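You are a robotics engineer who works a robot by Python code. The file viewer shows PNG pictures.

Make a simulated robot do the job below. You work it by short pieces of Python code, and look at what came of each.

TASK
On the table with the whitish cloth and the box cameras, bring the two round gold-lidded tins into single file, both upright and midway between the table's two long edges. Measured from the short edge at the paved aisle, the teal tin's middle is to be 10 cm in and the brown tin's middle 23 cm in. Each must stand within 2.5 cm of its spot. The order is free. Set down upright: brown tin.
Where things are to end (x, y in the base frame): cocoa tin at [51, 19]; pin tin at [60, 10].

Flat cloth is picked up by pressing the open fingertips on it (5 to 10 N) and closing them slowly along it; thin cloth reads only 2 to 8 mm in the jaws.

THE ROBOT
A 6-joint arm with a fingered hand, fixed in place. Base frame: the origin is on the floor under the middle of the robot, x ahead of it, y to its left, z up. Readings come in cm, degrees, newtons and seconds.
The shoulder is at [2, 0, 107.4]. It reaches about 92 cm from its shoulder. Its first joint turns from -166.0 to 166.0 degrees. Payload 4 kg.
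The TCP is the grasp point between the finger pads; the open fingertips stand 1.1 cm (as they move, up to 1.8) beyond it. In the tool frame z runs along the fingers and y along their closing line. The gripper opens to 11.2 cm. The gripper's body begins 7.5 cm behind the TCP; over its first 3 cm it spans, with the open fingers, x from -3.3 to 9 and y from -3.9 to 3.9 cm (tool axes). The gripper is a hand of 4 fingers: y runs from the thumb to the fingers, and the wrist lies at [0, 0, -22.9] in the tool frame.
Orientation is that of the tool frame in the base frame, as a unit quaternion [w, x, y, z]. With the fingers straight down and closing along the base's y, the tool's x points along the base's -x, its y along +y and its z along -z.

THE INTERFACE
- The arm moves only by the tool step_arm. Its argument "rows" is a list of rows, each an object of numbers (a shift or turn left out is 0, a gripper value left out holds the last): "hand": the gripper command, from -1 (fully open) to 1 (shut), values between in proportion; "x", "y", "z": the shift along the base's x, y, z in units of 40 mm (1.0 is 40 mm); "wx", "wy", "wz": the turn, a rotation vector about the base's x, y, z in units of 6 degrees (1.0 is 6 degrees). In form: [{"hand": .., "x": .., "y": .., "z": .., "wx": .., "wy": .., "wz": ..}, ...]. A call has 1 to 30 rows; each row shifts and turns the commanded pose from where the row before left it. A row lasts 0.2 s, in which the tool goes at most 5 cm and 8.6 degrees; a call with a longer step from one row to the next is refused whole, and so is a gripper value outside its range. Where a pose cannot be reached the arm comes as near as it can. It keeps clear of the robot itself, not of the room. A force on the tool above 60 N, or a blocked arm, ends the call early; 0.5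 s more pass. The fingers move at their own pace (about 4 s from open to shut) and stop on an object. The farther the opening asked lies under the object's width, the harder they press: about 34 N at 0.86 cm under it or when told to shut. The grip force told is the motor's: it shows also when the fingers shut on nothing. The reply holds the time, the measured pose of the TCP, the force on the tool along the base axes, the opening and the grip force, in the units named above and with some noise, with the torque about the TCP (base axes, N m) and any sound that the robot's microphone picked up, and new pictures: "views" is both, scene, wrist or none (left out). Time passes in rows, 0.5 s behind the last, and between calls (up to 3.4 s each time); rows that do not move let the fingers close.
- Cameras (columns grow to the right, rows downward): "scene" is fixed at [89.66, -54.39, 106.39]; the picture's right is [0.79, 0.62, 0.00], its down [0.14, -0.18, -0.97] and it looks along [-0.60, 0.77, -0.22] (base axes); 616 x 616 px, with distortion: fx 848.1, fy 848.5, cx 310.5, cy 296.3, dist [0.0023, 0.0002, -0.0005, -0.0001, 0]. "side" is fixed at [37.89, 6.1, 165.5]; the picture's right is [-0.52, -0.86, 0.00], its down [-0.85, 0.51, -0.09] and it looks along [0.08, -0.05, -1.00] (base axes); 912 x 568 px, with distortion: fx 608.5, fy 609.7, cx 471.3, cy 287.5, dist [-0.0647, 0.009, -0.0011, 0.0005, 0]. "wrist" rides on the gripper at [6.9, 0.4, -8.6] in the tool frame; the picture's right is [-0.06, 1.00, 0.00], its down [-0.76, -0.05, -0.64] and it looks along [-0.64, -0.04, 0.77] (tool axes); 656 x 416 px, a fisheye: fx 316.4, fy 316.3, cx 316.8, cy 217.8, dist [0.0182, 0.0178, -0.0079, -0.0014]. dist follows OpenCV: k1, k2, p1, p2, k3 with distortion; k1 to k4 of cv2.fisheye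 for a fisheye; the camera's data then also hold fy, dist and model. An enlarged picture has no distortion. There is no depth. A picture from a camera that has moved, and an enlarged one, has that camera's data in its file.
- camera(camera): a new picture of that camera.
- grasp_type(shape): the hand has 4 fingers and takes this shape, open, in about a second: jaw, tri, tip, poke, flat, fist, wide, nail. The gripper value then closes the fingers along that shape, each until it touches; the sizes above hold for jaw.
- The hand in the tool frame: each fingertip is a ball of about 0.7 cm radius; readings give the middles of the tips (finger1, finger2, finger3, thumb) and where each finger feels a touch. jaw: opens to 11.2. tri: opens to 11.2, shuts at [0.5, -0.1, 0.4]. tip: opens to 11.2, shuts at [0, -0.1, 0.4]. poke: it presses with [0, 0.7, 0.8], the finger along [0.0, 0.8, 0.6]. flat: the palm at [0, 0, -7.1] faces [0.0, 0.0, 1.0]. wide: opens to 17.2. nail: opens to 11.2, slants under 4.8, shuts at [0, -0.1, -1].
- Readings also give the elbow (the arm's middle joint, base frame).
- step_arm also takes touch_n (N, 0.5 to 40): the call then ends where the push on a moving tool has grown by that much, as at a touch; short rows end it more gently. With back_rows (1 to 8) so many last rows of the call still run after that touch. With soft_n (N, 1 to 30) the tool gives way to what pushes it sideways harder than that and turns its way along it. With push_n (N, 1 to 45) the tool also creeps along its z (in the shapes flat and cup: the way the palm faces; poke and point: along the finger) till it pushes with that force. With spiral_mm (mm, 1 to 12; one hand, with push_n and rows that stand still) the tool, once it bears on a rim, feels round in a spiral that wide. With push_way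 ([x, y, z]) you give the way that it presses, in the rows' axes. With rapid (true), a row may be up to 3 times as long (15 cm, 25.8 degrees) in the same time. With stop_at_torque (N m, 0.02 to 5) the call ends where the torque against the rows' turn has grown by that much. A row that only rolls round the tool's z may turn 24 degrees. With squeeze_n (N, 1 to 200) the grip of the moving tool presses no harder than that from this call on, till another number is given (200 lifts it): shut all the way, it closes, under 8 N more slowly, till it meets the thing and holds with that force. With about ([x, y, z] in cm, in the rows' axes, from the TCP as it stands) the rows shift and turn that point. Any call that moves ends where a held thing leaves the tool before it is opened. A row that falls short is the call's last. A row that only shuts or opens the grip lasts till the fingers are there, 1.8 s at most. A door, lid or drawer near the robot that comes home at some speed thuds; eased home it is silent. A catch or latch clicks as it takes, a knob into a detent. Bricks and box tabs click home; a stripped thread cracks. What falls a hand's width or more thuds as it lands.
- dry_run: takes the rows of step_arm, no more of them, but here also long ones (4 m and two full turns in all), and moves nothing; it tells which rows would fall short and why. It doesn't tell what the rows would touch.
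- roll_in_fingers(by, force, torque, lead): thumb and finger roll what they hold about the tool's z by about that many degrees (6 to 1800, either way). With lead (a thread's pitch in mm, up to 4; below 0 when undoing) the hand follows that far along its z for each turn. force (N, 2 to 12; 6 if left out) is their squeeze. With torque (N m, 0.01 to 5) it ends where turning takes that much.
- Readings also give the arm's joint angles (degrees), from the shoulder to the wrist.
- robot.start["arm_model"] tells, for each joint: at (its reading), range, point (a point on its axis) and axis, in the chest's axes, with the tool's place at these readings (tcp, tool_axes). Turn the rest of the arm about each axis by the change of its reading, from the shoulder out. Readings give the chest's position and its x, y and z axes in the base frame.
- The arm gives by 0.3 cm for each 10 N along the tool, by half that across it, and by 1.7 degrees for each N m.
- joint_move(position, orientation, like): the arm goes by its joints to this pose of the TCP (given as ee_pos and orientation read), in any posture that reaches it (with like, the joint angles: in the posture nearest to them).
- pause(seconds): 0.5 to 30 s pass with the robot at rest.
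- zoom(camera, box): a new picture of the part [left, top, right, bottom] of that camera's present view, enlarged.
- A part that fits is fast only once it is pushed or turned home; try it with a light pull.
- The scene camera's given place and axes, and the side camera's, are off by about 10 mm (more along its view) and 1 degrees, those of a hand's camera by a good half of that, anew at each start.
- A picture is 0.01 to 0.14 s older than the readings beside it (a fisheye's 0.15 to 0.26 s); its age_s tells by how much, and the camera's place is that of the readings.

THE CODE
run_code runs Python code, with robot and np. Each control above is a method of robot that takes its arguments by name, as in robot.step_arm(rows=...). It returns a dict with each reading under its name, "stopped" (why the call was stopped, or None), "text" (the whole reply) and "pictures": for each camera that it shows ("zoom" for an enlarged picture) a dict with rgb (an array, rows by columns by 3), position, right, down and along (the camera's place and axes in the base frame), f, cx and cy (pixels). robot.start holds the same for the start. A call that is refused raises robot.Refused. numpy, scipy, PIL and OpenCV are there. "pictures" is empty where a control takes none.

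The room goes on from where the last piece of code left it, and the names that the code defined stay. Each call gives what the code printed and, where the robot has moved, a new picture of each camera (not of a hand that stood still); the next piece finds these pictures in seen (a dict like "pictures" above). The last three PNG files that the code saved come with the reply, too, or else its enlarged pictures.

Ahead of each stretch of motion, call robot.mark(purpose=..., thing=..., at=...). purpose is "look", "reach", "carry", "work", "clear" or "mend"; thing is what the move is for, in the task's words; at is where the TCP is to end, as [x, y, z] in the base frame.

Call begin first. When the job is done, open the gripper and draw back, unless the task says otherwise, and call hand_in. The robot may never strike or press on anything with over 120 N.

Request:
begin()

```text
The code runs in /workdir/runs/start0.
clock: 0.0
ee_pos: [35.93, -22.64, 97.72]
orientation: [0.0, 0.0, 1.0, 0.0]
contact_force: [-0.3, -0.3, 0.5]
wrist_torque: [0.04, -0.05, -0.04]
opening: 11.21
grip_force: 0.1
shape: jaw
fingertips: [[1.91, 6.21, 0.49], [0.0, 6.12, 0.56], [-1.87, 6.26, 0.48], [0.01, -6.48, 0.3]]
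joint angles: [33.7, 23.4, 0.0, 117.3, 0.0, 39.2, -123.7]
elbow: [17.82, -10.4, 141.75]
chest position: [-0.03, -0.01, 107.44]
chest axes: [[1.0, 0.0, 0.0], [0.0, 1.0, 0.0], [0.0, 0.0, 1.0]]
at 0 s; pictures: scene, wrist, side
```

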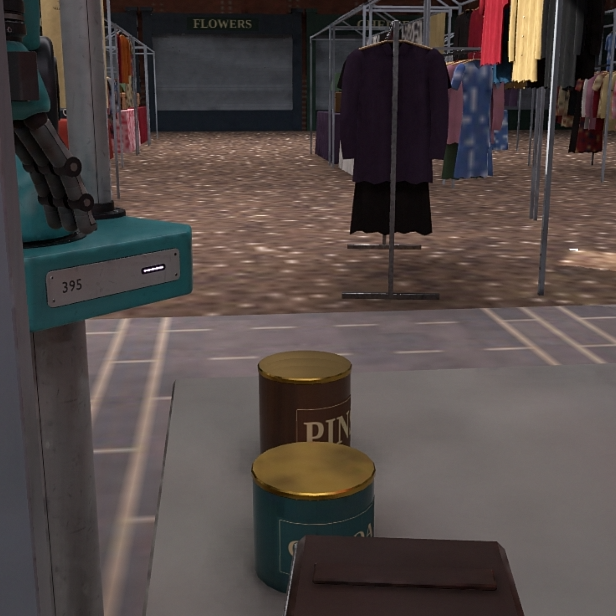

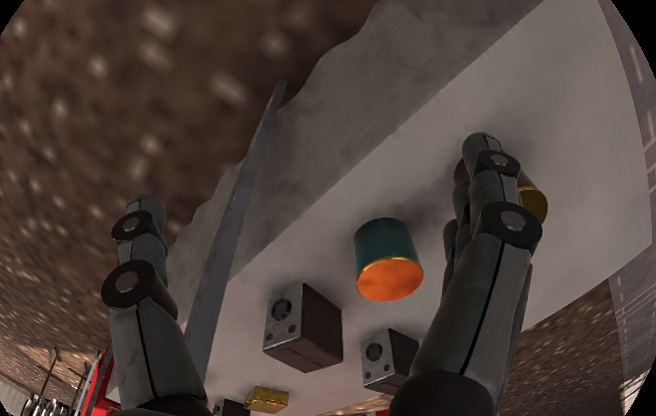

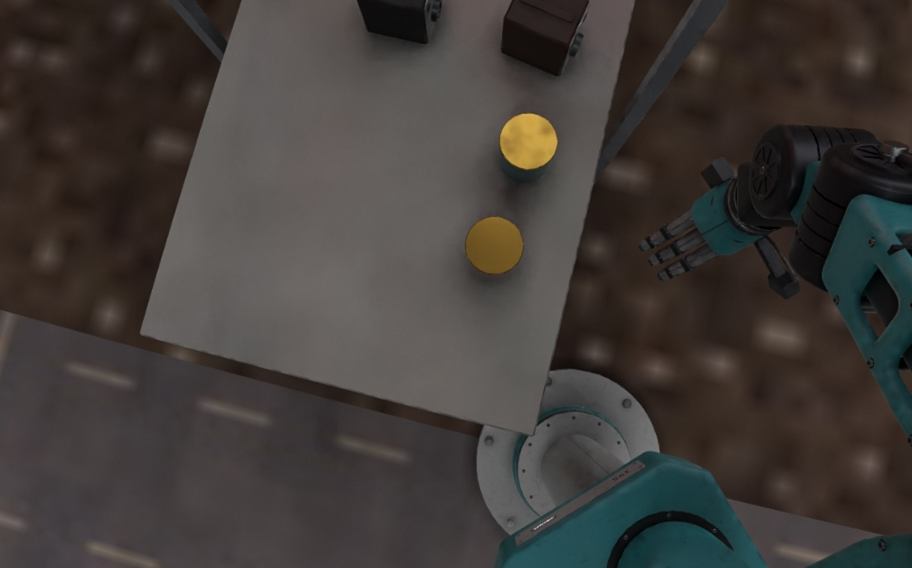

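```python
import cv2, json
from PIL import Image
S=robot.start
print(S.keys())
for k,v in S['pictures'].items():
    print(k,{a:(b if a!='rgb' else b.shape) for a,b in v.items()})
print(S['arm_model'])
z1=robot.zoom(camera='side',box=[420,90,620,300])
z2=robot.zoom(camera='scene',box=[190,330,460,600])
print(z1['text'])
print({a:(b if a!='rgb' else b.shape) for a,b in z1['pictures']['zoom'].items()})
Image.fromarray(z1['pictures']['zoom']['rgb']).save('z1.png')
Image.fromarray(z2['pictures']['zoom']['rgb']).save('z2.png')
z3=robot.zoom(camera='wrist',box=[320,120,580,380])
Image.fromarray(z3['pictures']['zoom']['rgb']).save('z3.png')
```

```text
dict_keys(['stopped', 'text', 'clock', 'ee_pos', 'orientation', 'contact_force', 'wrist_torque', 'opening', 'grip_force', 'shape', 'fingertips', 'joint angles', 'elbow', 'chest position', 'chest axes', 'pictures', 'arm_model'])
scene {'position': array([ 89.66, -54.39, 106.39]), 'right': array([0.7868, 0.6172, 0.    ]), 'down': array([ 0.1379, -0.1757, -0.9747]), 'along': array([-0.6017,  0.7669, -0.2234]), 'f': 848.1, 'cx': 310.5, 'cy': 296.3, 'fy': 848.5, 'dist': array([ 0.0023,  0.0002, -0.0005, -0.0001,  0.    ]), 'model': 'radial', 'age_s': 0.127, 'rgb': (616, 616, 3)}
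wrist {'position': array([ 29.1 , -22.17, 106.28]), 'right': array([ 6.30e-02,  9.98e-01, -8.00e-04]), 'down': array([ 0.7645, -0.0478,  0.6428]), 'along': array([ 0.6415, -0.0412, -0.766 ]), 'f': 316.4, 'cx': 316.8, 'cy': 217.8, 'fy': 316.3, 'dist': array([ 0.0182,  0.0178, -0.0079, -0.0014]), 'model': 'fisheye', 'age_s': 0.243, 'rgb': (416, 656, 3)}
side {'position': array([ 37.89,   6.1 , 165.5 ]), 'right': array([-0.5155, -0.8569,  0.    ]), 'down': array([-0.853 ,  0.5132, -0.0948]), 'along': array([ 0.0812, -0.0489, -0.9955]), 'f': 608.5, 'cx': 471.3, 'cy': 287.5, 'fy': 609.7, 'dist': array([-0.0647,  0.009 , -0.0011,  0.0005,  0.    ]), 'model': 'radial', 'age_s': 0.127, 'rgb': (568, 912, 3)}
{'at': [33.69, 23.42, 0.0, 117.34, 0.01, 39.22, -123.68], 'range': [[-164.0, 164.0], [-84.0, 118.0], [0.0, 0.0], [2.0, 147.0], [-84.0, 84.0], [-115.0, 115.0], [-172.0, 172.0]], 'point': [[2.0, 0.0, -16.47], [2.0, 0.0, 0.0], [5.85, -2.57, 10.69], [17.69, -10.46, 34.17], [31.88, -19.92, 19.18], [35.96, -22.65, 13.17], [35.97, -22.65, 6.17]], 'axis': [[0.0, 0.0, -1.0], [0.5547, 0.832, 0.0], [0.0, 0.0, 0.0], [0.5547, 0.832, 0.0], [-0.6444, 0.4296, -0.6326], [0.5548, 0.832, -0.0001], [0.0002, -0.0003, -1.0]], 'slides': [False, False, False, False, False, False, False], 'tcp': [35.97, -22.65, -9.7], 'tool_axes': [[-1.0, 0.0003, -0.0002], [0.0003, 1.0, -0.0003], [0.0002, -0.0003, -1.0]]}
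2.70 times; it has an f, cx and cy of its own
{'position': array([ 37.89,   6.1 , 165.5 ]), 'right': array([-0.5155, -0.8569,  0.    ]), 'down': array([-0.853 ,  0.5132, -0.0948]), 'along': array([ 0.0812, -0.0489, -0.9955]), 'f': 1644.6, 'cx': 323.0, 'cy': 537.5, 'age_s': 0.127, 'rgb': (572, 912, 3)}
at 0 s; pictures: z1.png, z2.png, z3.png
```

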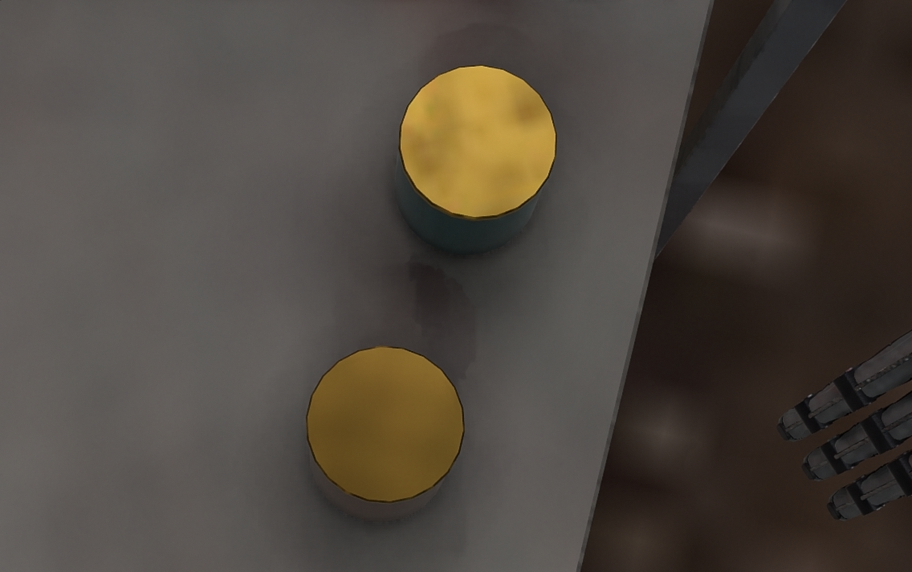

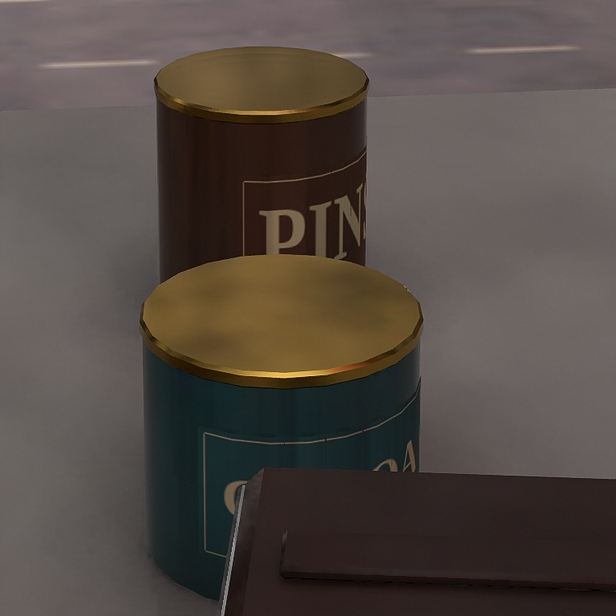

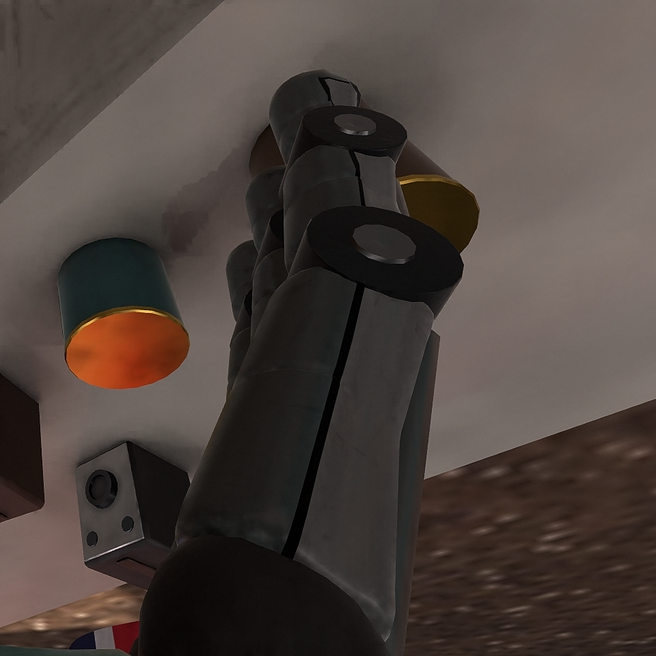

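```python
def ray(p,u,v):
    f=p['f'];fy=p.get('fy',f)
    K=np.array([[f,0,p['cx']],[0,fy,p['cy']],[0,0,1.]])
    pt=np.array([[[u,v]]],float)
    m=p.get('model')
    if m=='fisheye': x,y=cv2.fisheye.undistortPoints(pt,K,np.array(p['dist'],float))[0,0]
    elif m=='radial': x,y=cv2.undistortPoints(pt,K,np.array(p['dist'],float))[0,0]
    else: x,y=(u-p['cx'])/f,(v-p['cy'])/fy
    d=x*np.array(p['right'])+y*np.array(p['down'])+np.array(p['along'])
    return np.array(p['position'],float),d/np.linalg.norm(d)
def proj(p,P):
    P=np.atleast_2d(np.array(P,float))-p['position']
    C=np.stack([P@p['right'],P@p['down'],P@p['along']],1)
    f=p['f'];fy=p.get('fy',f)
    K=np.array([[f,0,p['cx']],[0,fy,p['cy']],[0,0,1.]])
    m=p.get('model')
    if m=='fisheye': return cv2.fisheye.projectPoints(C[:,None,:],np.zeros(3),np.zeros(3),K,np.array(p['dist'],float))[0][:,0]
    d=np.array(p['dist'],float) if m=='radial' else np.zeros(5)
    return cv2.projectPoints(C,np.zeros(3),np.zeros(3),K,d)[0][:,0]
def onz(p,u,v,z):
    o,d=ray(p,u,v); return o+d*(z-o[2])/d[2]
def tri(rs):
    A=np.zeros((3,3));b=np.zeros(3)
    for o,d in rs:
        M=np.eye(3)-np.outer(d,d);A+=M;b+=M@o
    P=np.linalg.solve(A,b)
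    return P,[float(np.linalg.norm(np.cross(P-o,d))) for o,d in rs]
np.set_printoptions(precision=2,suppress=True)
Z1,Z2,Z3=[z['pictures']['zoom'] for z in (z1,z2,z3)]
P0=S['pictures']
print('teal',tri([ray(Z1,478,141),ray(Z2,282,313)]),tri([ray(Z1,478,141),ray(Z2,282,313),ray(Z3,127,349)]),tri([ray(Z1,478,141),ray(Z3,127,349)]),tri([ray(Z2,282,313),ray(Z3,127,349)]))
print('brown',tri([ray(Z1,385,424),ray(Z2,262,79)]))
print('corner',tri([ray(P0['side'],531,434),ray(P0['scene'],175,379)]))
za=robot.zoom(camera='side',box=[100,240,300,380]);zb=robot.zoom(camera='side',box=[440,340,640,480]);zc=robot.zoom(camera='wrist',box=[335,205,440,310])
ZA,ZB,ZC=[z['pictures']['zoom'] for z in (za,zb,zc)]
for n,z in zip('abc',(ZA,ZB,ZC)): Image.fromarray(z['rgb']).save(n+'.png')
```

```text
teal (array([ 58.33, -14.93,  83.62]), [0.49131058065778677, 0.4913105806577831]) (array([ 58.35, -15.1 ,  83.49]), [0.4056648653185522, 0.6139641264396632, 0.2833917032035548]) (array([ 58.02, -15.33,  83.53]), [0.08554192658644827, 0.08554192658644573]) (array([ 58.68, -15.03,  83.45]), [0.4048830329143642, 0.4048830329143551])
brown (array([48.07, -2.99, 85.51]), [0.5419621496095736, 0.5419621496095826])
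corner (array([23.01,  5.67, 76.9 ]), [0.5469467475628237, 0.5469467475628329])
at 0 s; pictures: a.png, b.png, c.png
```

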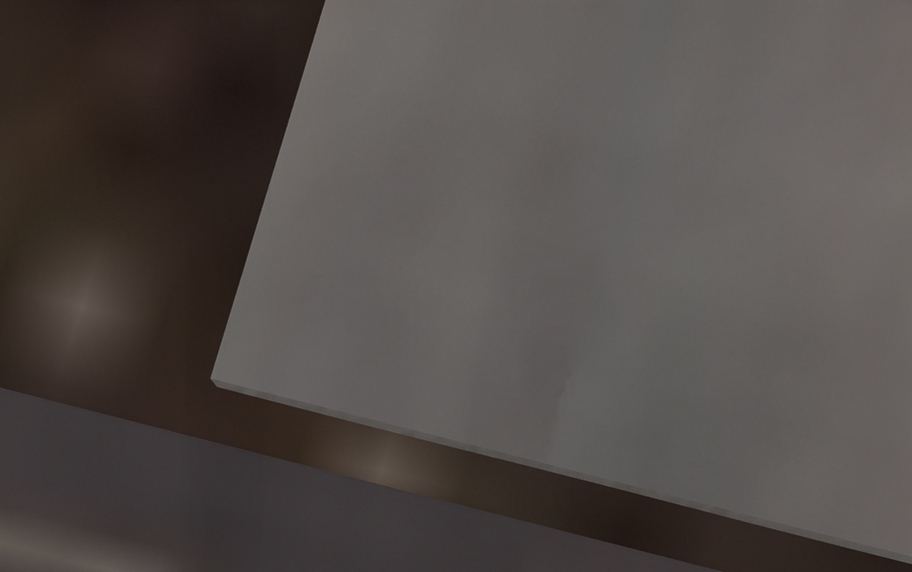

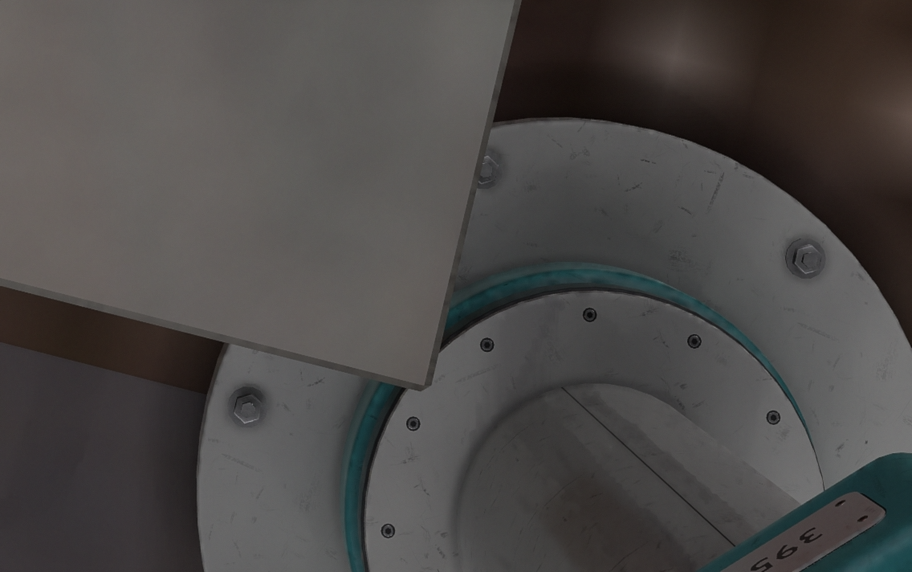

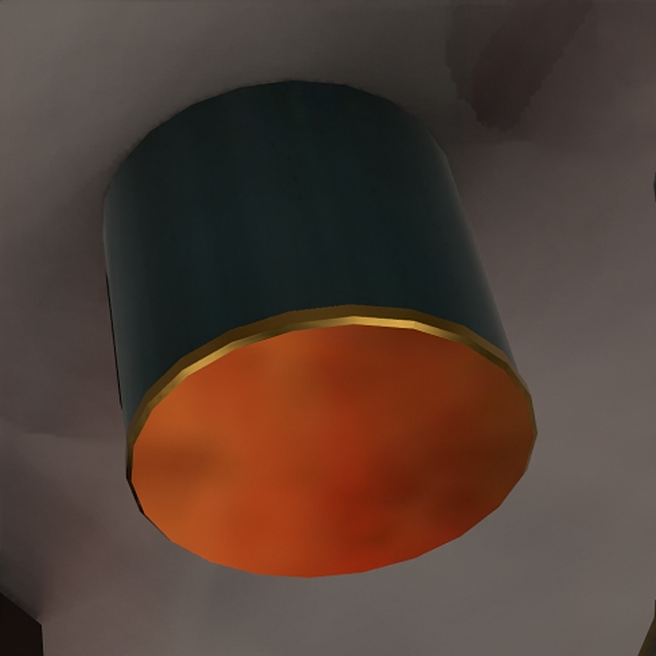

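```python
for zt in (75,76,77):
    A=onz(ZB,427,389,zt);B=onz(ZA,210,384,zt)
    e=(B-A);W=np.linalg.norm(e);e/=W
    n=np.array([e[1],-e[0],0])
    M=(A+B)/2
    print(zt,A,B,W,n,M+10*n,M+23*n, onz(P0['side'],635,0,zt),onz(P0['side'],241,0,zt))
# radii
print('teal d',np.linalg.norm(onz(Z1,399,141,83.5)-onz(Z1,557,141,83.5)))
print('brown d',np.linalg.norm(onz(Z1,306,424,85.5)-onz(Z1,465,424,85.5)))
def circ(c,r,z): 
    t=np.linspace(0,2*np.pi,100);return np.stack([c[0]+r*np.cos(t),c[1]+r*np.sin(t),np.full(100,z)],1)
def draw(p,curves,name):
    im=p['rgb'].copy()
    cols=[(255,0,0),(0,255,0),(0,128,255),(255,255,0),(255,0,255),(0,255,255)]
    for i,c in enumerate(curves):
        uv=proj(p,c); cv2.polylines(im,[np.round(uv*16).astype(np.int32)],False,cols[i%6],1,cv2.LINE_AA,4)
    Image.fromarray(im).save(name)
c=onz(ZC,332,447,83.5);print(c)
draw(ZC,[circ(c,3.95,83.5)]+[circ(c,3.85,z) for z in (77,76,75)],'a.png')
c=onz(Z2,282,313,83.5);print(c)
draw(Z2,[circ(c,3.95,83.5)]+[circ(c,3.85,z) for z in (77,76,75)],'b.png')
c=onz(Z1,478,141,83.5);c2=onz(Z1,385,424,85.5);print(c,c2)
draw(Z1,[circ(c,3.95,83.5)]+[circ(c,3.85,z) for z in (77,76,75)]+[circ(c2,3.85,85.5),circ(c2,3.75,76)],'c.png')
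```

```text
75 [21.84  5.13 75.  ] [65.03 48.38 75.  ] 61.12201776835463 [ 0.71 -0.71  0.  ] [50.51 19.69 75.  ] [59.71 10.5  75.  ] [ 71.16 -44.35  75.  ] [103.84   9.5   75.  ]
76 [22.01  5.14 76.  ] [64.73 47.91 76.  ] 60.446636356549604 [ 0.71 -0.71  0.  ] [50.45 19.46 76.  ] [59.64 10.27 76.  ] [ 70.79 -43.79  76.  ] [103.11   9.47  76.  ]
77 [22.19  5.15 77.  ] [64.43 47.44 77.  ] 59.77125494474458 [ 0.71 -0.71  0.  ] [50.38 19.23 77.  ] [59.58 10.04 77.  ] [ 70.42 -43.23  77.  ] [102.39   9.43  77.  ]
teal d 8.09954100503767
brown d 7.820834152818359
[ 58.15 -15.36  83.5 ]
[ 58.53 -14.38  83.5 ]
[ 57.98 -15.26  83.5 ] [47.65 -3.33 85.5 ]
at 0 s; pictures: a.png, b.png, c.png
```

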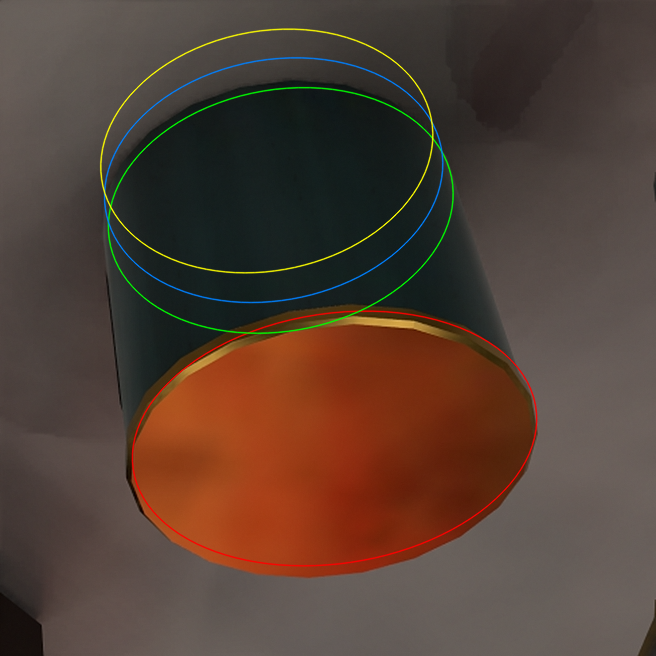

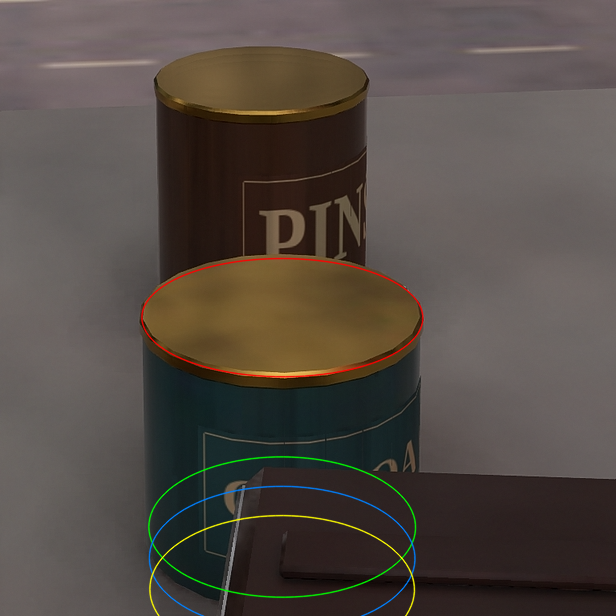

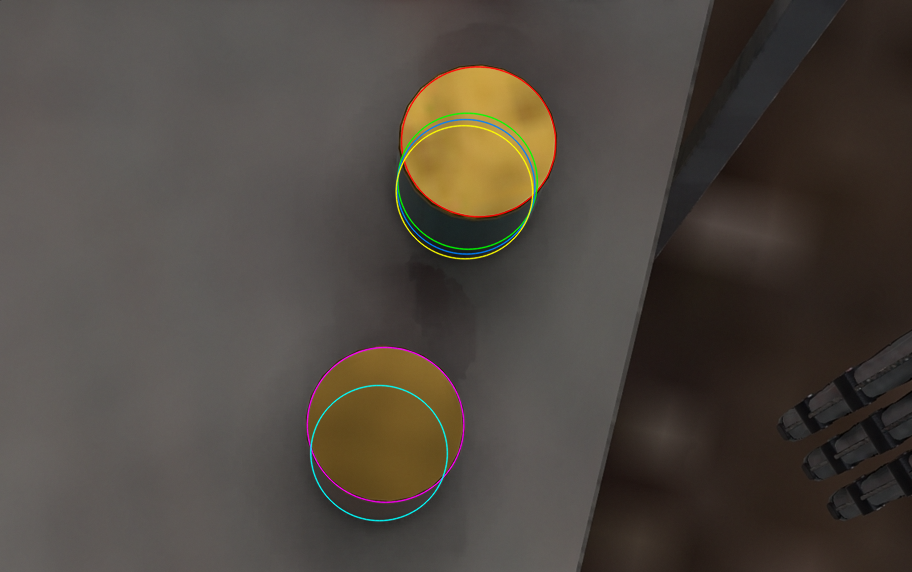

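```python
print('pole foot',onz(P0['wrist'],282,84,0))
for z in (60,80,100,120): print(z,onz(P0['side'],705,3,z),onz(P0['side'],610,150,z))
print('box cam',onz(P0['side'],560,73,80),onz(P0['side'],503,52,76.3),onz(P0['side'],428,42,76.3),onz(P0['side'],366,30,76.3))
zs=robot.zoom(camera='scene',box=[0,60,200,260]);Image.fromarray(zs['pictures']['zoom']['rgb']).save('a.png')
zs=robot.zoom(camera='side',box=[620,140,840,310]);Image.fromarray(zs['pictures']['zoom']['rgb']).save('b.png');ZH=zs['pictures']['zoom']
from scipy.spatial.transform import Rotation as R
def rot(r):
    q=r['orientation'];return R.from_quat([q[1],q[2],q[3],q[0]])
tips=rot(S).apply(np.array(S['fingertips']))+np.array(S['ee_pos'])
print(proj(ZH,tips),proj(P0['scene'],tips),proj(P0['wrist'],tips))
# finger joints in the tool frame, from the wrist picture
for nm,uv,xt in (('f1 dip',(498,160),2.8),('f1 pip',(512,221),2.9),('th dip',(129,222),0.9),('th pip',(126,281),1.0)):
    o,d=ray(P0['wrist'],*uv); o=rot(S).inv().apply(o-np.array(S['ee_pos'])); d=rot(S).inv().apply(d)
    print(nm,o+d*(xt-o[0])/d[0])
from scipy.interpolate import BSpline
def path(ctrl,n,yaw=0.,hand=None,yaw_end=1.0):
    ctrl=np.array(ctrl,float);k=min(3,len(ctrl)-1)
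    t=np.r_[np.zeros(k),np.linspace(0,1,len(ctrl)-k+1),np.ones(k)]
    P=BSpline(t,ctrl,k)(np.linspace(0,1,600))
    s=np.r_[0,np.cumsum(np.linalg.norm(np.diff(P,axis=0),axis=1))]
    u=np.linspace(0,1,n+1);e=u*u*(3-2*u)
    Q=np.stack([np.interp(e*s[-1],s,P[:,i]) for i in range(3)],1)
    uy=np.clip(u/yaw_end,0,1);Y=yaw*uy*uy*(3-2*uy)
    rows=[]
    for i in range(n):
        d=(Q[i+1]-Q[i])/4
        r=dict(x=float(d[0]),y=float(d[1]),z=float(d[2]),wz=float((Y[i+1]-Y[i])/6))
        if hand is not None:r['hand']=hand
        rows.append(r)
    return rows,Q
p0=np.array(S['ee_pos'])
rows,Q=path([p0,[48,-18.6,98],[58.2,-15.2,96],[58.2,-15.2,89]],14,yaw=-45,hand=-1,yaw_end=0.9)
print(Q);print(robot.dry_run(rows=rows)['text'])
```

```text
pole foot [ 58.31 -35.92  -0.  ]
60 [ 69.58 -63.82  60.  ] [ 54.83 -33.08  60.  ]
80 [ 63.57 -50.57  80.  ] [ 51.62 -25.65  80.  ]
100 [ 57.57 -37.31 100.  ] [ 48.41 -18.22 100.  ]
120 [ 51.56 -24.06 120.  ] [ 45.2 -10.8 120. ]
box cam [ 65.26 -25.62  80.  ] [ 73.85 -21.24  76.3 ] [ 81.24 -12.16  76.3 ] [87.98 -4.92 76.3 ]
[[208.63 443.18]
 [180.28 395.01]
 [148.34 350.79]
 [488.61 208.67]] [[  43.39  225.16]
 [  57.69  228.46]
 [  74.68  229.46]
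 [-111.15  247.07]] [[489.9  151.1 ]
 [475.47 194.02]
 [468.27 231.27]
 [152.46 214.03]]
f1 dip [ 2.8   5.19 -1.65]
f1 pip [ 2.9   4.19 -4.26]
th dip [ 0.9  -6.41 -1.22]
th pip [ 1.   -5.13 -3.9 ]
[[ 35.93 -22.64  97.72]
 [ 36.31 -22.51  97.73]
 [ 37.37 -22.16  97.74]
 [ 38.99 -21.61  97.74]
 [ 41.07 -20.92  97.69]
 [ 43.49 -20.11  97.55]
 [ 46.13 -19.23  97.27]
 [ 48.86 -18.32  96.81]
 [ 51.53 -17.42  96.11]
 [ 54.   -16.6   95.09]
 [ 56.03 -15.92  93.72]
 [ 57.4  -15.47  92.08]
 [ 58.03 -15.26  90.5 ]
 [ 58.19 -15.2   89.4 ]
 [ 58.2  -15.2   89.  ]]
every row is in reach
fingertips at the last pose, as now bent (base frame): [[61.3, -9.5, 88.5], [62.6, -10.8, 88.5], [64.0, -12.2, 88.5], [53.7, -19.7, 88.7]]
at 0 s; pictures: scene, wrist, side, a.png, b.png
```

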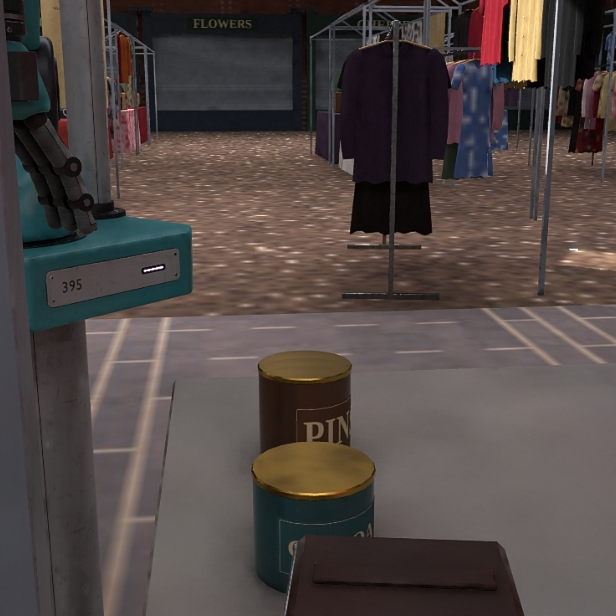

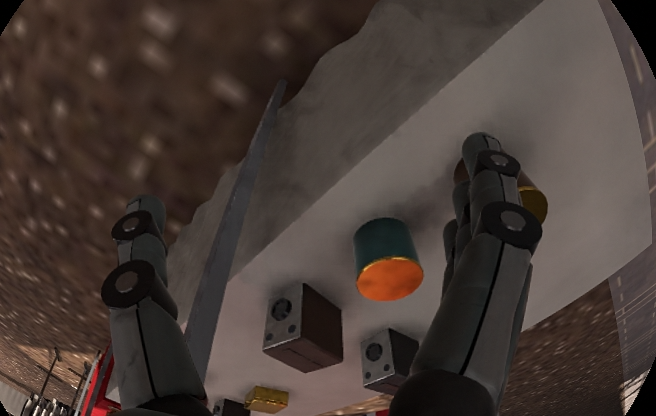

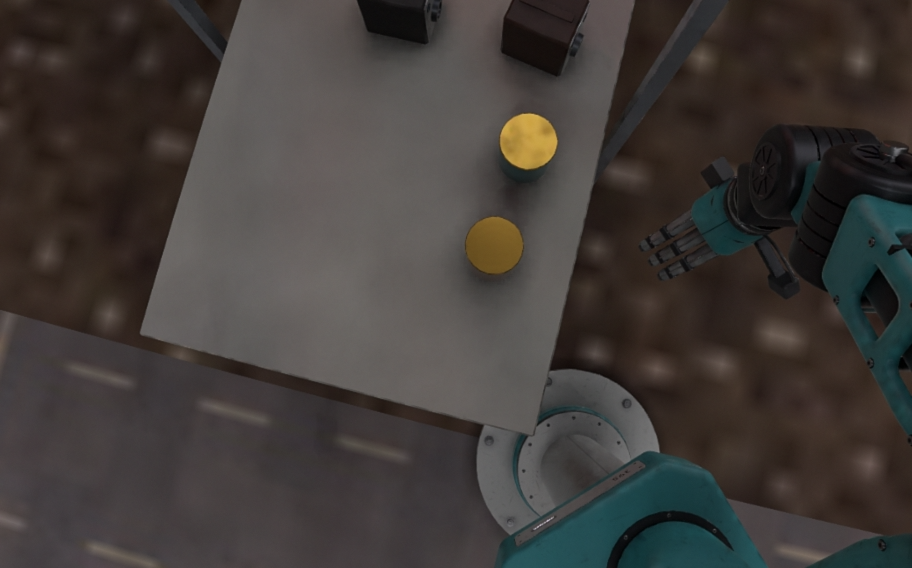

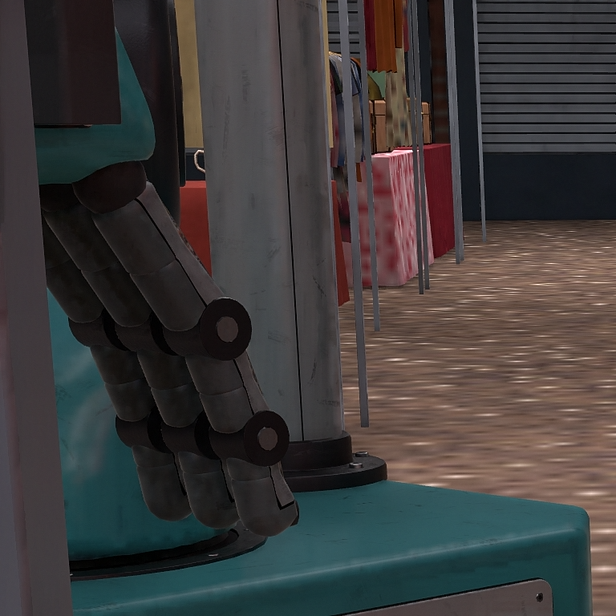

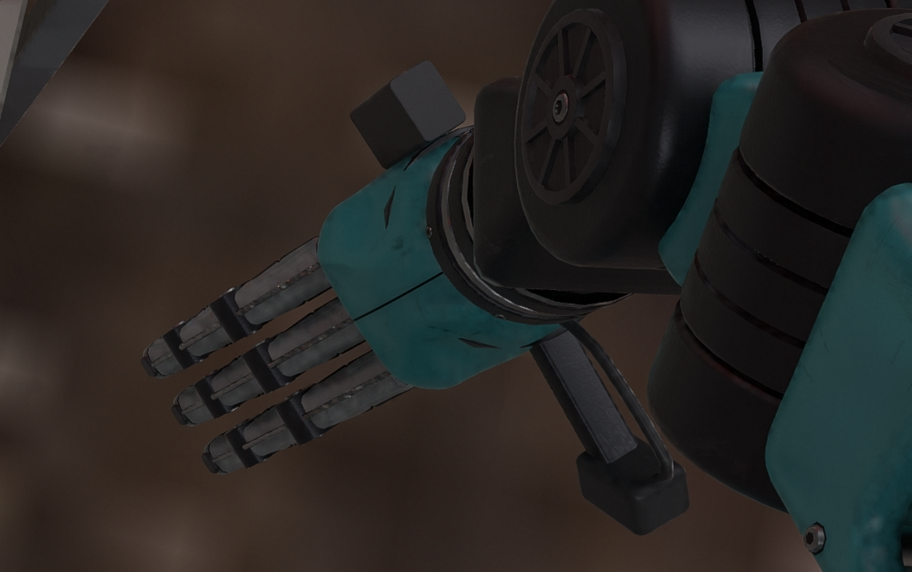

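```python
def show(r):
    for k in ('stopped','clock','ee_pos','orientation','contact_force','wrist_torque','opening','grip_force','fingertips','joint angles'): print(k,r.get(k))
robot.mark(purpose='reach',thing='teal cocoa tin',at=[58.4,-15.2,81.8])
rows,Q=path([p0,[48,-18.6,98],[58.4,-15.2,96],[58.4,-15.2,87.5]],14,yaw=-45,hand=-1,yaw_end=0.9)
r=robot.step_arm(rows=rows);print(r['text'])
```

```text
clock: 3.2
ee_pos: [58.49, -15.22, 87.42]
orientation: [0.002, 0.382, 0.924, 0.0]
contact_force: [0.5, 0.1, -0.6]
wrist_torque: [-0.02, -0.05, 0.02]
opening: 11.21
grip_force: 0.1
shape: jaw
fingertips: [[1.91, 6.21, 0.49], [0.0, 6.12, 0.56], [-1.87, 6.26, 0.48], [0.01, -6.48, 0.3]]
joint angles: [15.1, 53.5, 0.0, 78.3, -0.1, 48.1, -60.1]
elbow: [34.23, -8.6, 127.54]
joints allow a turn about the tool's z of: [230.0, -110.0]
chest position: [-0.03, -0.01, 107.44]
chest axes: [[1.0, 0.0, 0.0], [0.0, 1.0, 0.0], [0.0, 0.0, 1.0]]
at 3 s; pictures: scene, wrist, side
```

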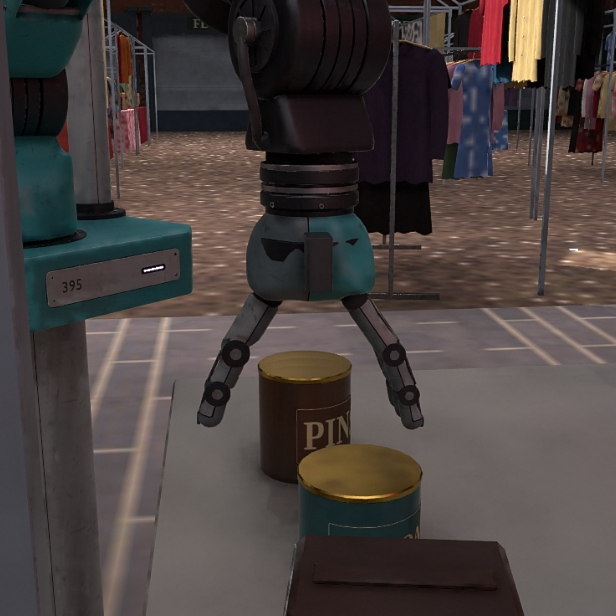

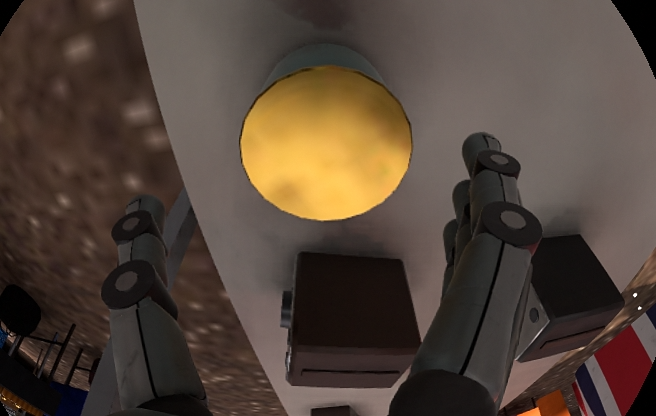

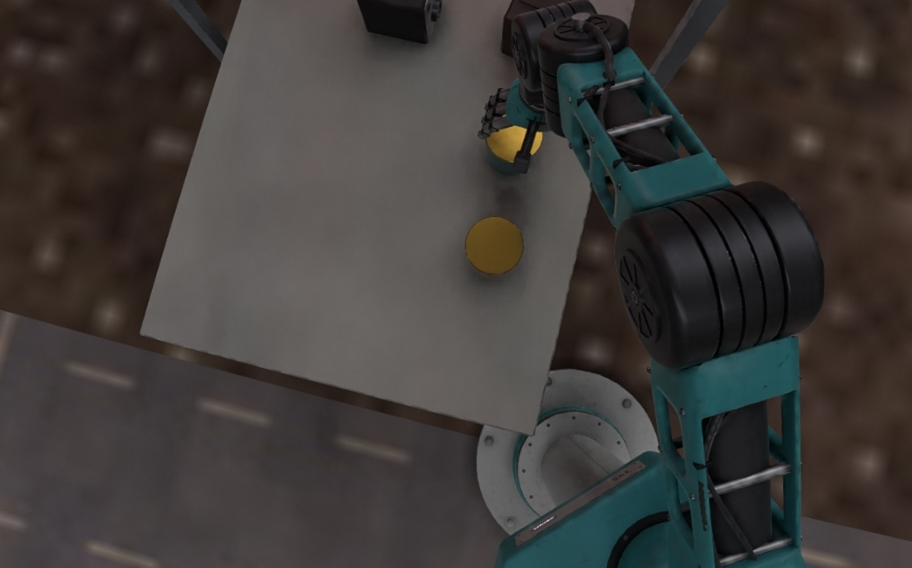

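```python
from scipy.optimize import least_squares
def lid_contour(p,seed,smin=110,vmin=70):
    hsv=cv2.cvtColor(p['rgb'],cv2.COLOR_RGB2HSV)
    m=((hsv[...,0]>=12)&(hsv[...,0]<=32)&(hsv[...,1]>smin)&(hsv[...,2]>vmin)).astype(np.uint8)
    m=cv2.morphologyEx(m,cv2.MORPH_CLOSE,np.ones((3,3),np.uint8))
    n,l=cv2.connectedComponents(m);k=l[seed[1],seed[0]];assert k>0
    c=max(cv2.findContours((l==k).astype(np.uint8),cv2.RETR_EXTERNAL,cv2.CHAIN_APPROX_NONE)[0],key=len)
    return c[:,0,:].astype(float)
def fitc(p,c,z):
    P=np.array([onz(p,u,v,z) for u,v in c[::2]])[:,:2]
    s=least_squares(lambda a:np.linalg.norm(P-a[:2],axis=1)-a[2],[*P.mean(0),4],loss='soft_l1',f_scale=0.05)
    return s.x,float(np.std(s.fun))
W1=seen['wrist'];SC1=seen['scene']
c=lid_contour(W1,(326,143))
for z in (83,83.5,84):print('wrist',z,fitc(W1,c,z))
w=robot.camera(camera='wrist')['pictures']['wrist'];print('again',fitc(w,lid_contour(w,(326,143)),83.5))
print('scene before',fitc(P0['scene'],lid_contour(P0['scene'],(314,468)),83.4))
print('scene now',fitc(SC1,lid_contour(SC1,(360,470)),83.4))
tips=rot(r).apply(np.array(r['fingertips']))+np.array(r['ee_pos'])
zs=robot.zoom(camera='scene',box=[170,280,450,560])['pictures']['zoom'];print(proj(zs,tips))
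Image.fromarray(zs['rgb']).save('a.png')
zd=robot.zoom(camera='side',box=[420,70,620,290])['pictures']['zoom'];print(proj(zd,tips))
Image.fromarray(zd['rgb']).save('b.png')
```

```text
wrist 83 (array([ 58.87, -14.92,   4.  ]), 0.045253569864447216)
wrist 83.5 (array([ 58.68, -14.73,   3.85]), 0.043476015089157154)
wrist 84 (array([ 58.49, -14.54,   3.69]), 0.04169996113067483)
again (array([ 60.38, -13.86,   3.88]), 0.054632807069022356)
scene before (array([ 58.39, -14.08,   4.11]), 0.17068765926991533)
scene now (array([ 60.92, -12.66,   4.06]), 0.15730216857236853)
[[495.96 276.63]
 [507.29 301.75]
 [527.29 322.68]
 [ 67.33 313.23]]
[[351.62 163.82]
 [362.1  129.87]
 [368.1   94.68]
 [600.06 185.32]]
at 3 s; pictures: a.png, b.png
```

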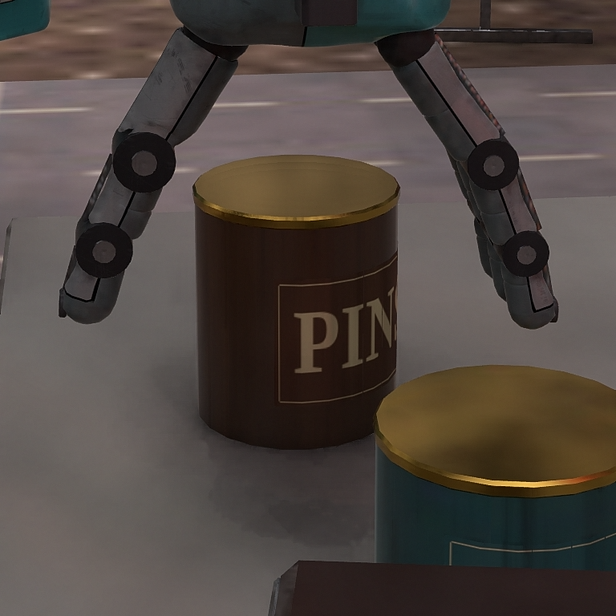

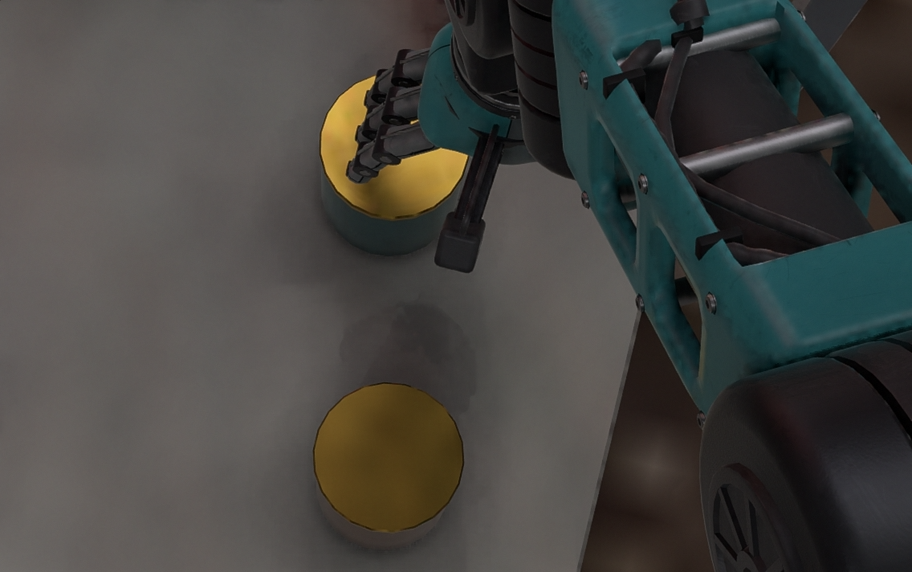

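```python
import time
def find_lid(p,guess,**kw):
    uv=proj(p,guess)[0];return lid_contour(p,(int(uv[0]),int(uv[1])),**kw)
for i in range(4):
    a=robot.camera(camera='scene');s=a['pictures']['scene']
    print(a.get('clock'),a['text'][:80],fitc(s,find_lid(s,[62.5,-12,83.4]),83.4))
w=robot.camera(camera='wrist')['pictures']['wrist'];sd=robot.camera(camera='side')['pictures']['side']
Image.fromarray(s['rgb']).save('a.png');Image.fromarray(w['rgb']).save('b.png');Image.fromarray(sd['rgb']).save('c.png')
```

```text
None taken (array([ 63.33, -11.3 ,   4.06]), 0.16314459411063312)
None taken (array([ 63.33, -11.29,   4.06]), 0.1671368037915719)
None taken (array([ 63.33, -11.29,   4.06]), 0.16632806260029687)
None taken (array([ 63.33, -11.3 ,   4.06]), 0.16206177305567315)
at 3 s; pictures: a.png, b.png, c.png
```

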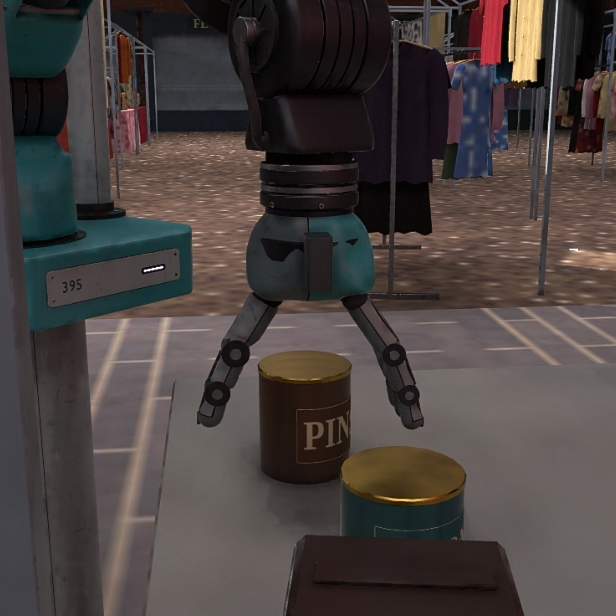

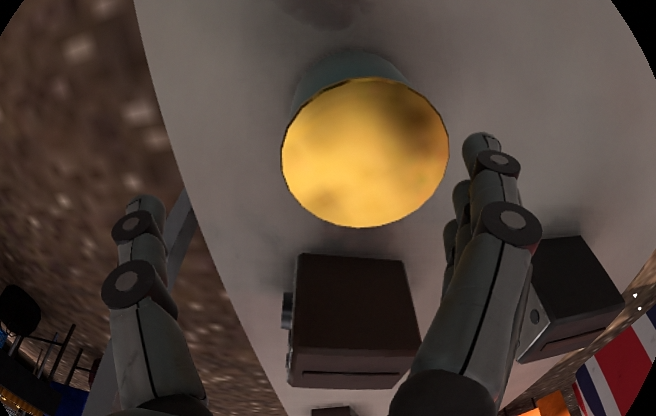

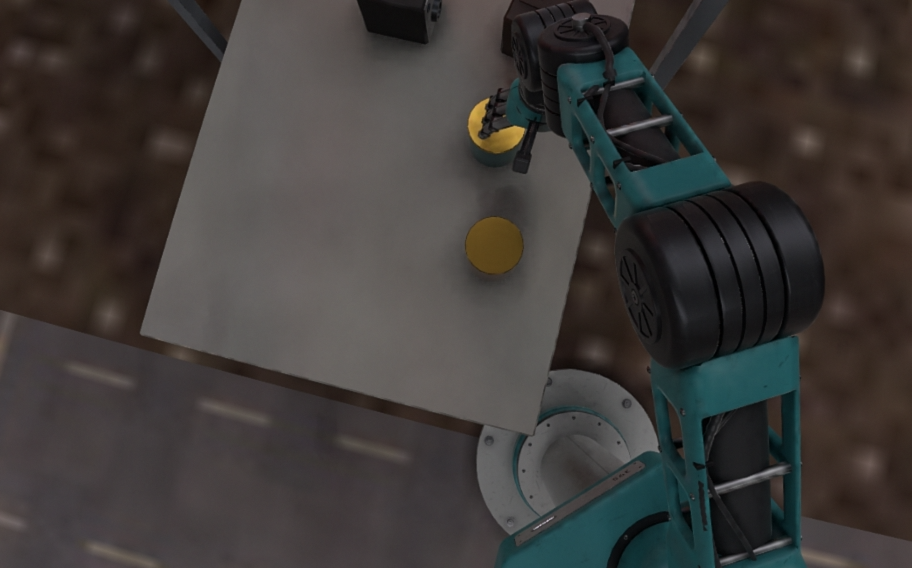

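```python
print('wrist before',w['age_s'],fitc(w,lid_contour(w,(365,152)),83.2))
rp=robot.pause(seconds=0.5);print(rp['clock'],rp['ee_pos'],rp['contact_force'])
s=robot.camera(camera='scene')['pictures']['scene'];w=robot.camera(camera='wrist')['pictures']['wrist'];sd=robot.camera(camera='side')['pictures']['side']
print('scene',fitc(s,find_lid(s,[64,-11,83.4]),83.4))
for z in (83,83.4):print('wrist',fitc(w,find_lid(w,[63,-12.5,83.2]),z))
```

```text
wrist before 0.216 (array([ 60.53, -13.94,   3.99]), 0.0470910865018201)
3.9 [58.49, -15.23, 87.46] [0.2, 0.0, 0.2]
scene (array([66.29, -9.48,  4.06]), 0.15864057063545267)
wrist (array([ 65.77, -10.6 ,   3.54]), 0.9236900233319895)
wrist (array([ 65.4 , -10.58,   3.43]), 0.8950113080414603)
at 4 s; pictures: scene, wrist, side
```

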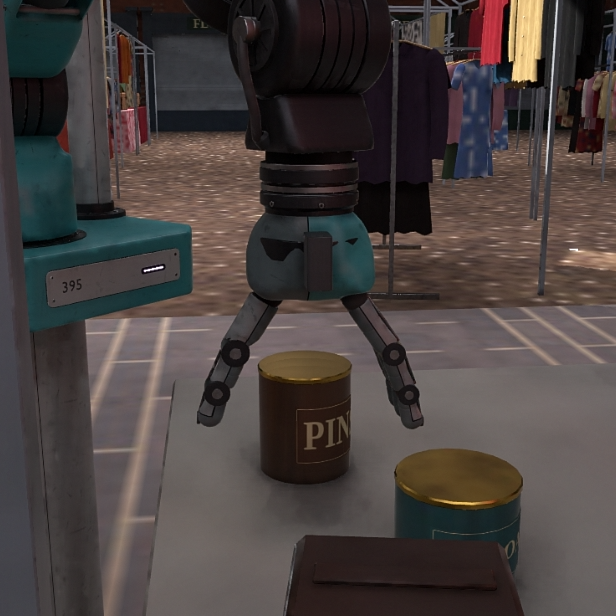

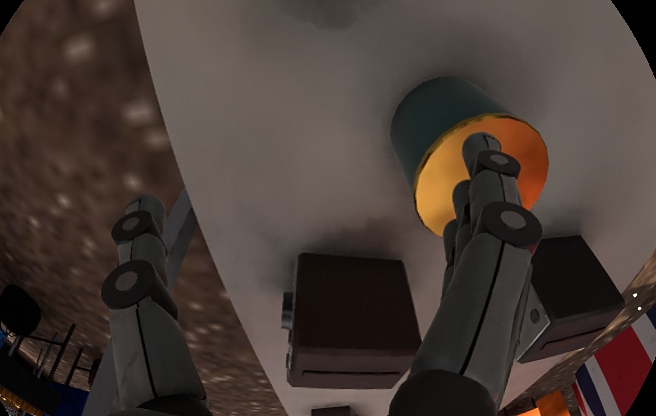

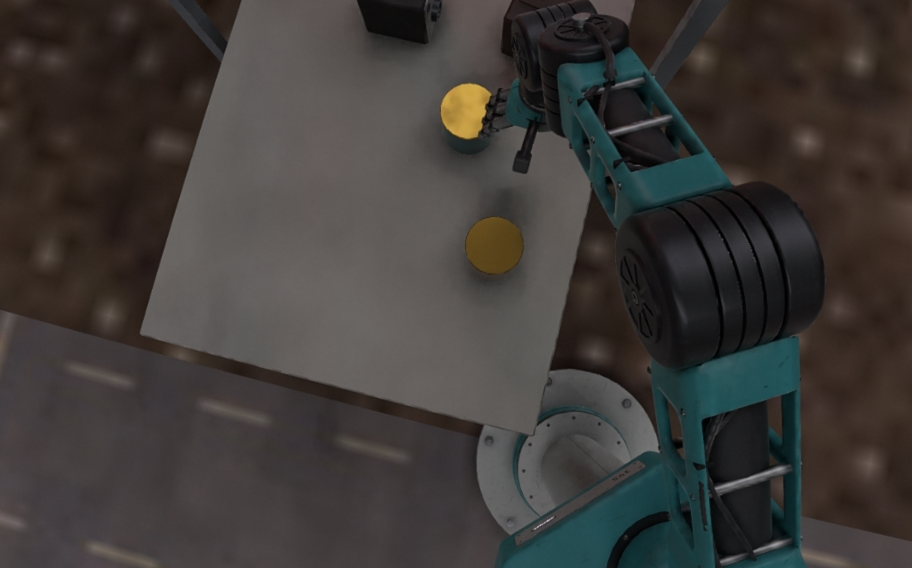

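```python
rp=robot.pause(seconds=1.0);print(rp['clock'],rp['ee_pos'],rp['contact_force'])
s=robot.camera(camera='scene')['pictures']['scene'];w=robot.camera(camera='wrist')['pictures']['wrist'];sd=robot.camera(camera='side')['pictures']['side']
print('scene',fitc(s,find_lid(s,[66.3,-9.5,83.4]),83.4))
print('side',fitc(sd,find_lid(sd,[66.3,-10,83.4]),83.4),'side at start',fitc(P0['side'],find_lid(P0['side'],[58,-15,83.4]),83.4))
zw=robot.zoom(camera='wrist',box=[375,60,570,255])['pictures']['zoom']
zd=robot.zoom(camera='side',box=[380,0,580,180])['pictures']['zoom']
c=[66.2,-10.65]
draw(zw,[circ(c,4.02,83.2),circ(c,3.9,76.2)],'a.png');draw(zd,[circ(c,4.02,83.2),circ(c,3.9,76.2)],'b.png')
```

```text
4.9 [58.49, -15.23, 87.46] [0.3, 0.1, -0.6]
scene (array([66.28, -9.48,  4.05]), 0.16480931559361203)
side (array([ 66.31, -10.23,   3.87]), 0.47572741002264035) side at start (array([ 58.11, -15.29,   4.05]), 0.04333030158443289)
at 5 s; pictures: scene, wrist, side, a.png, b.png
```

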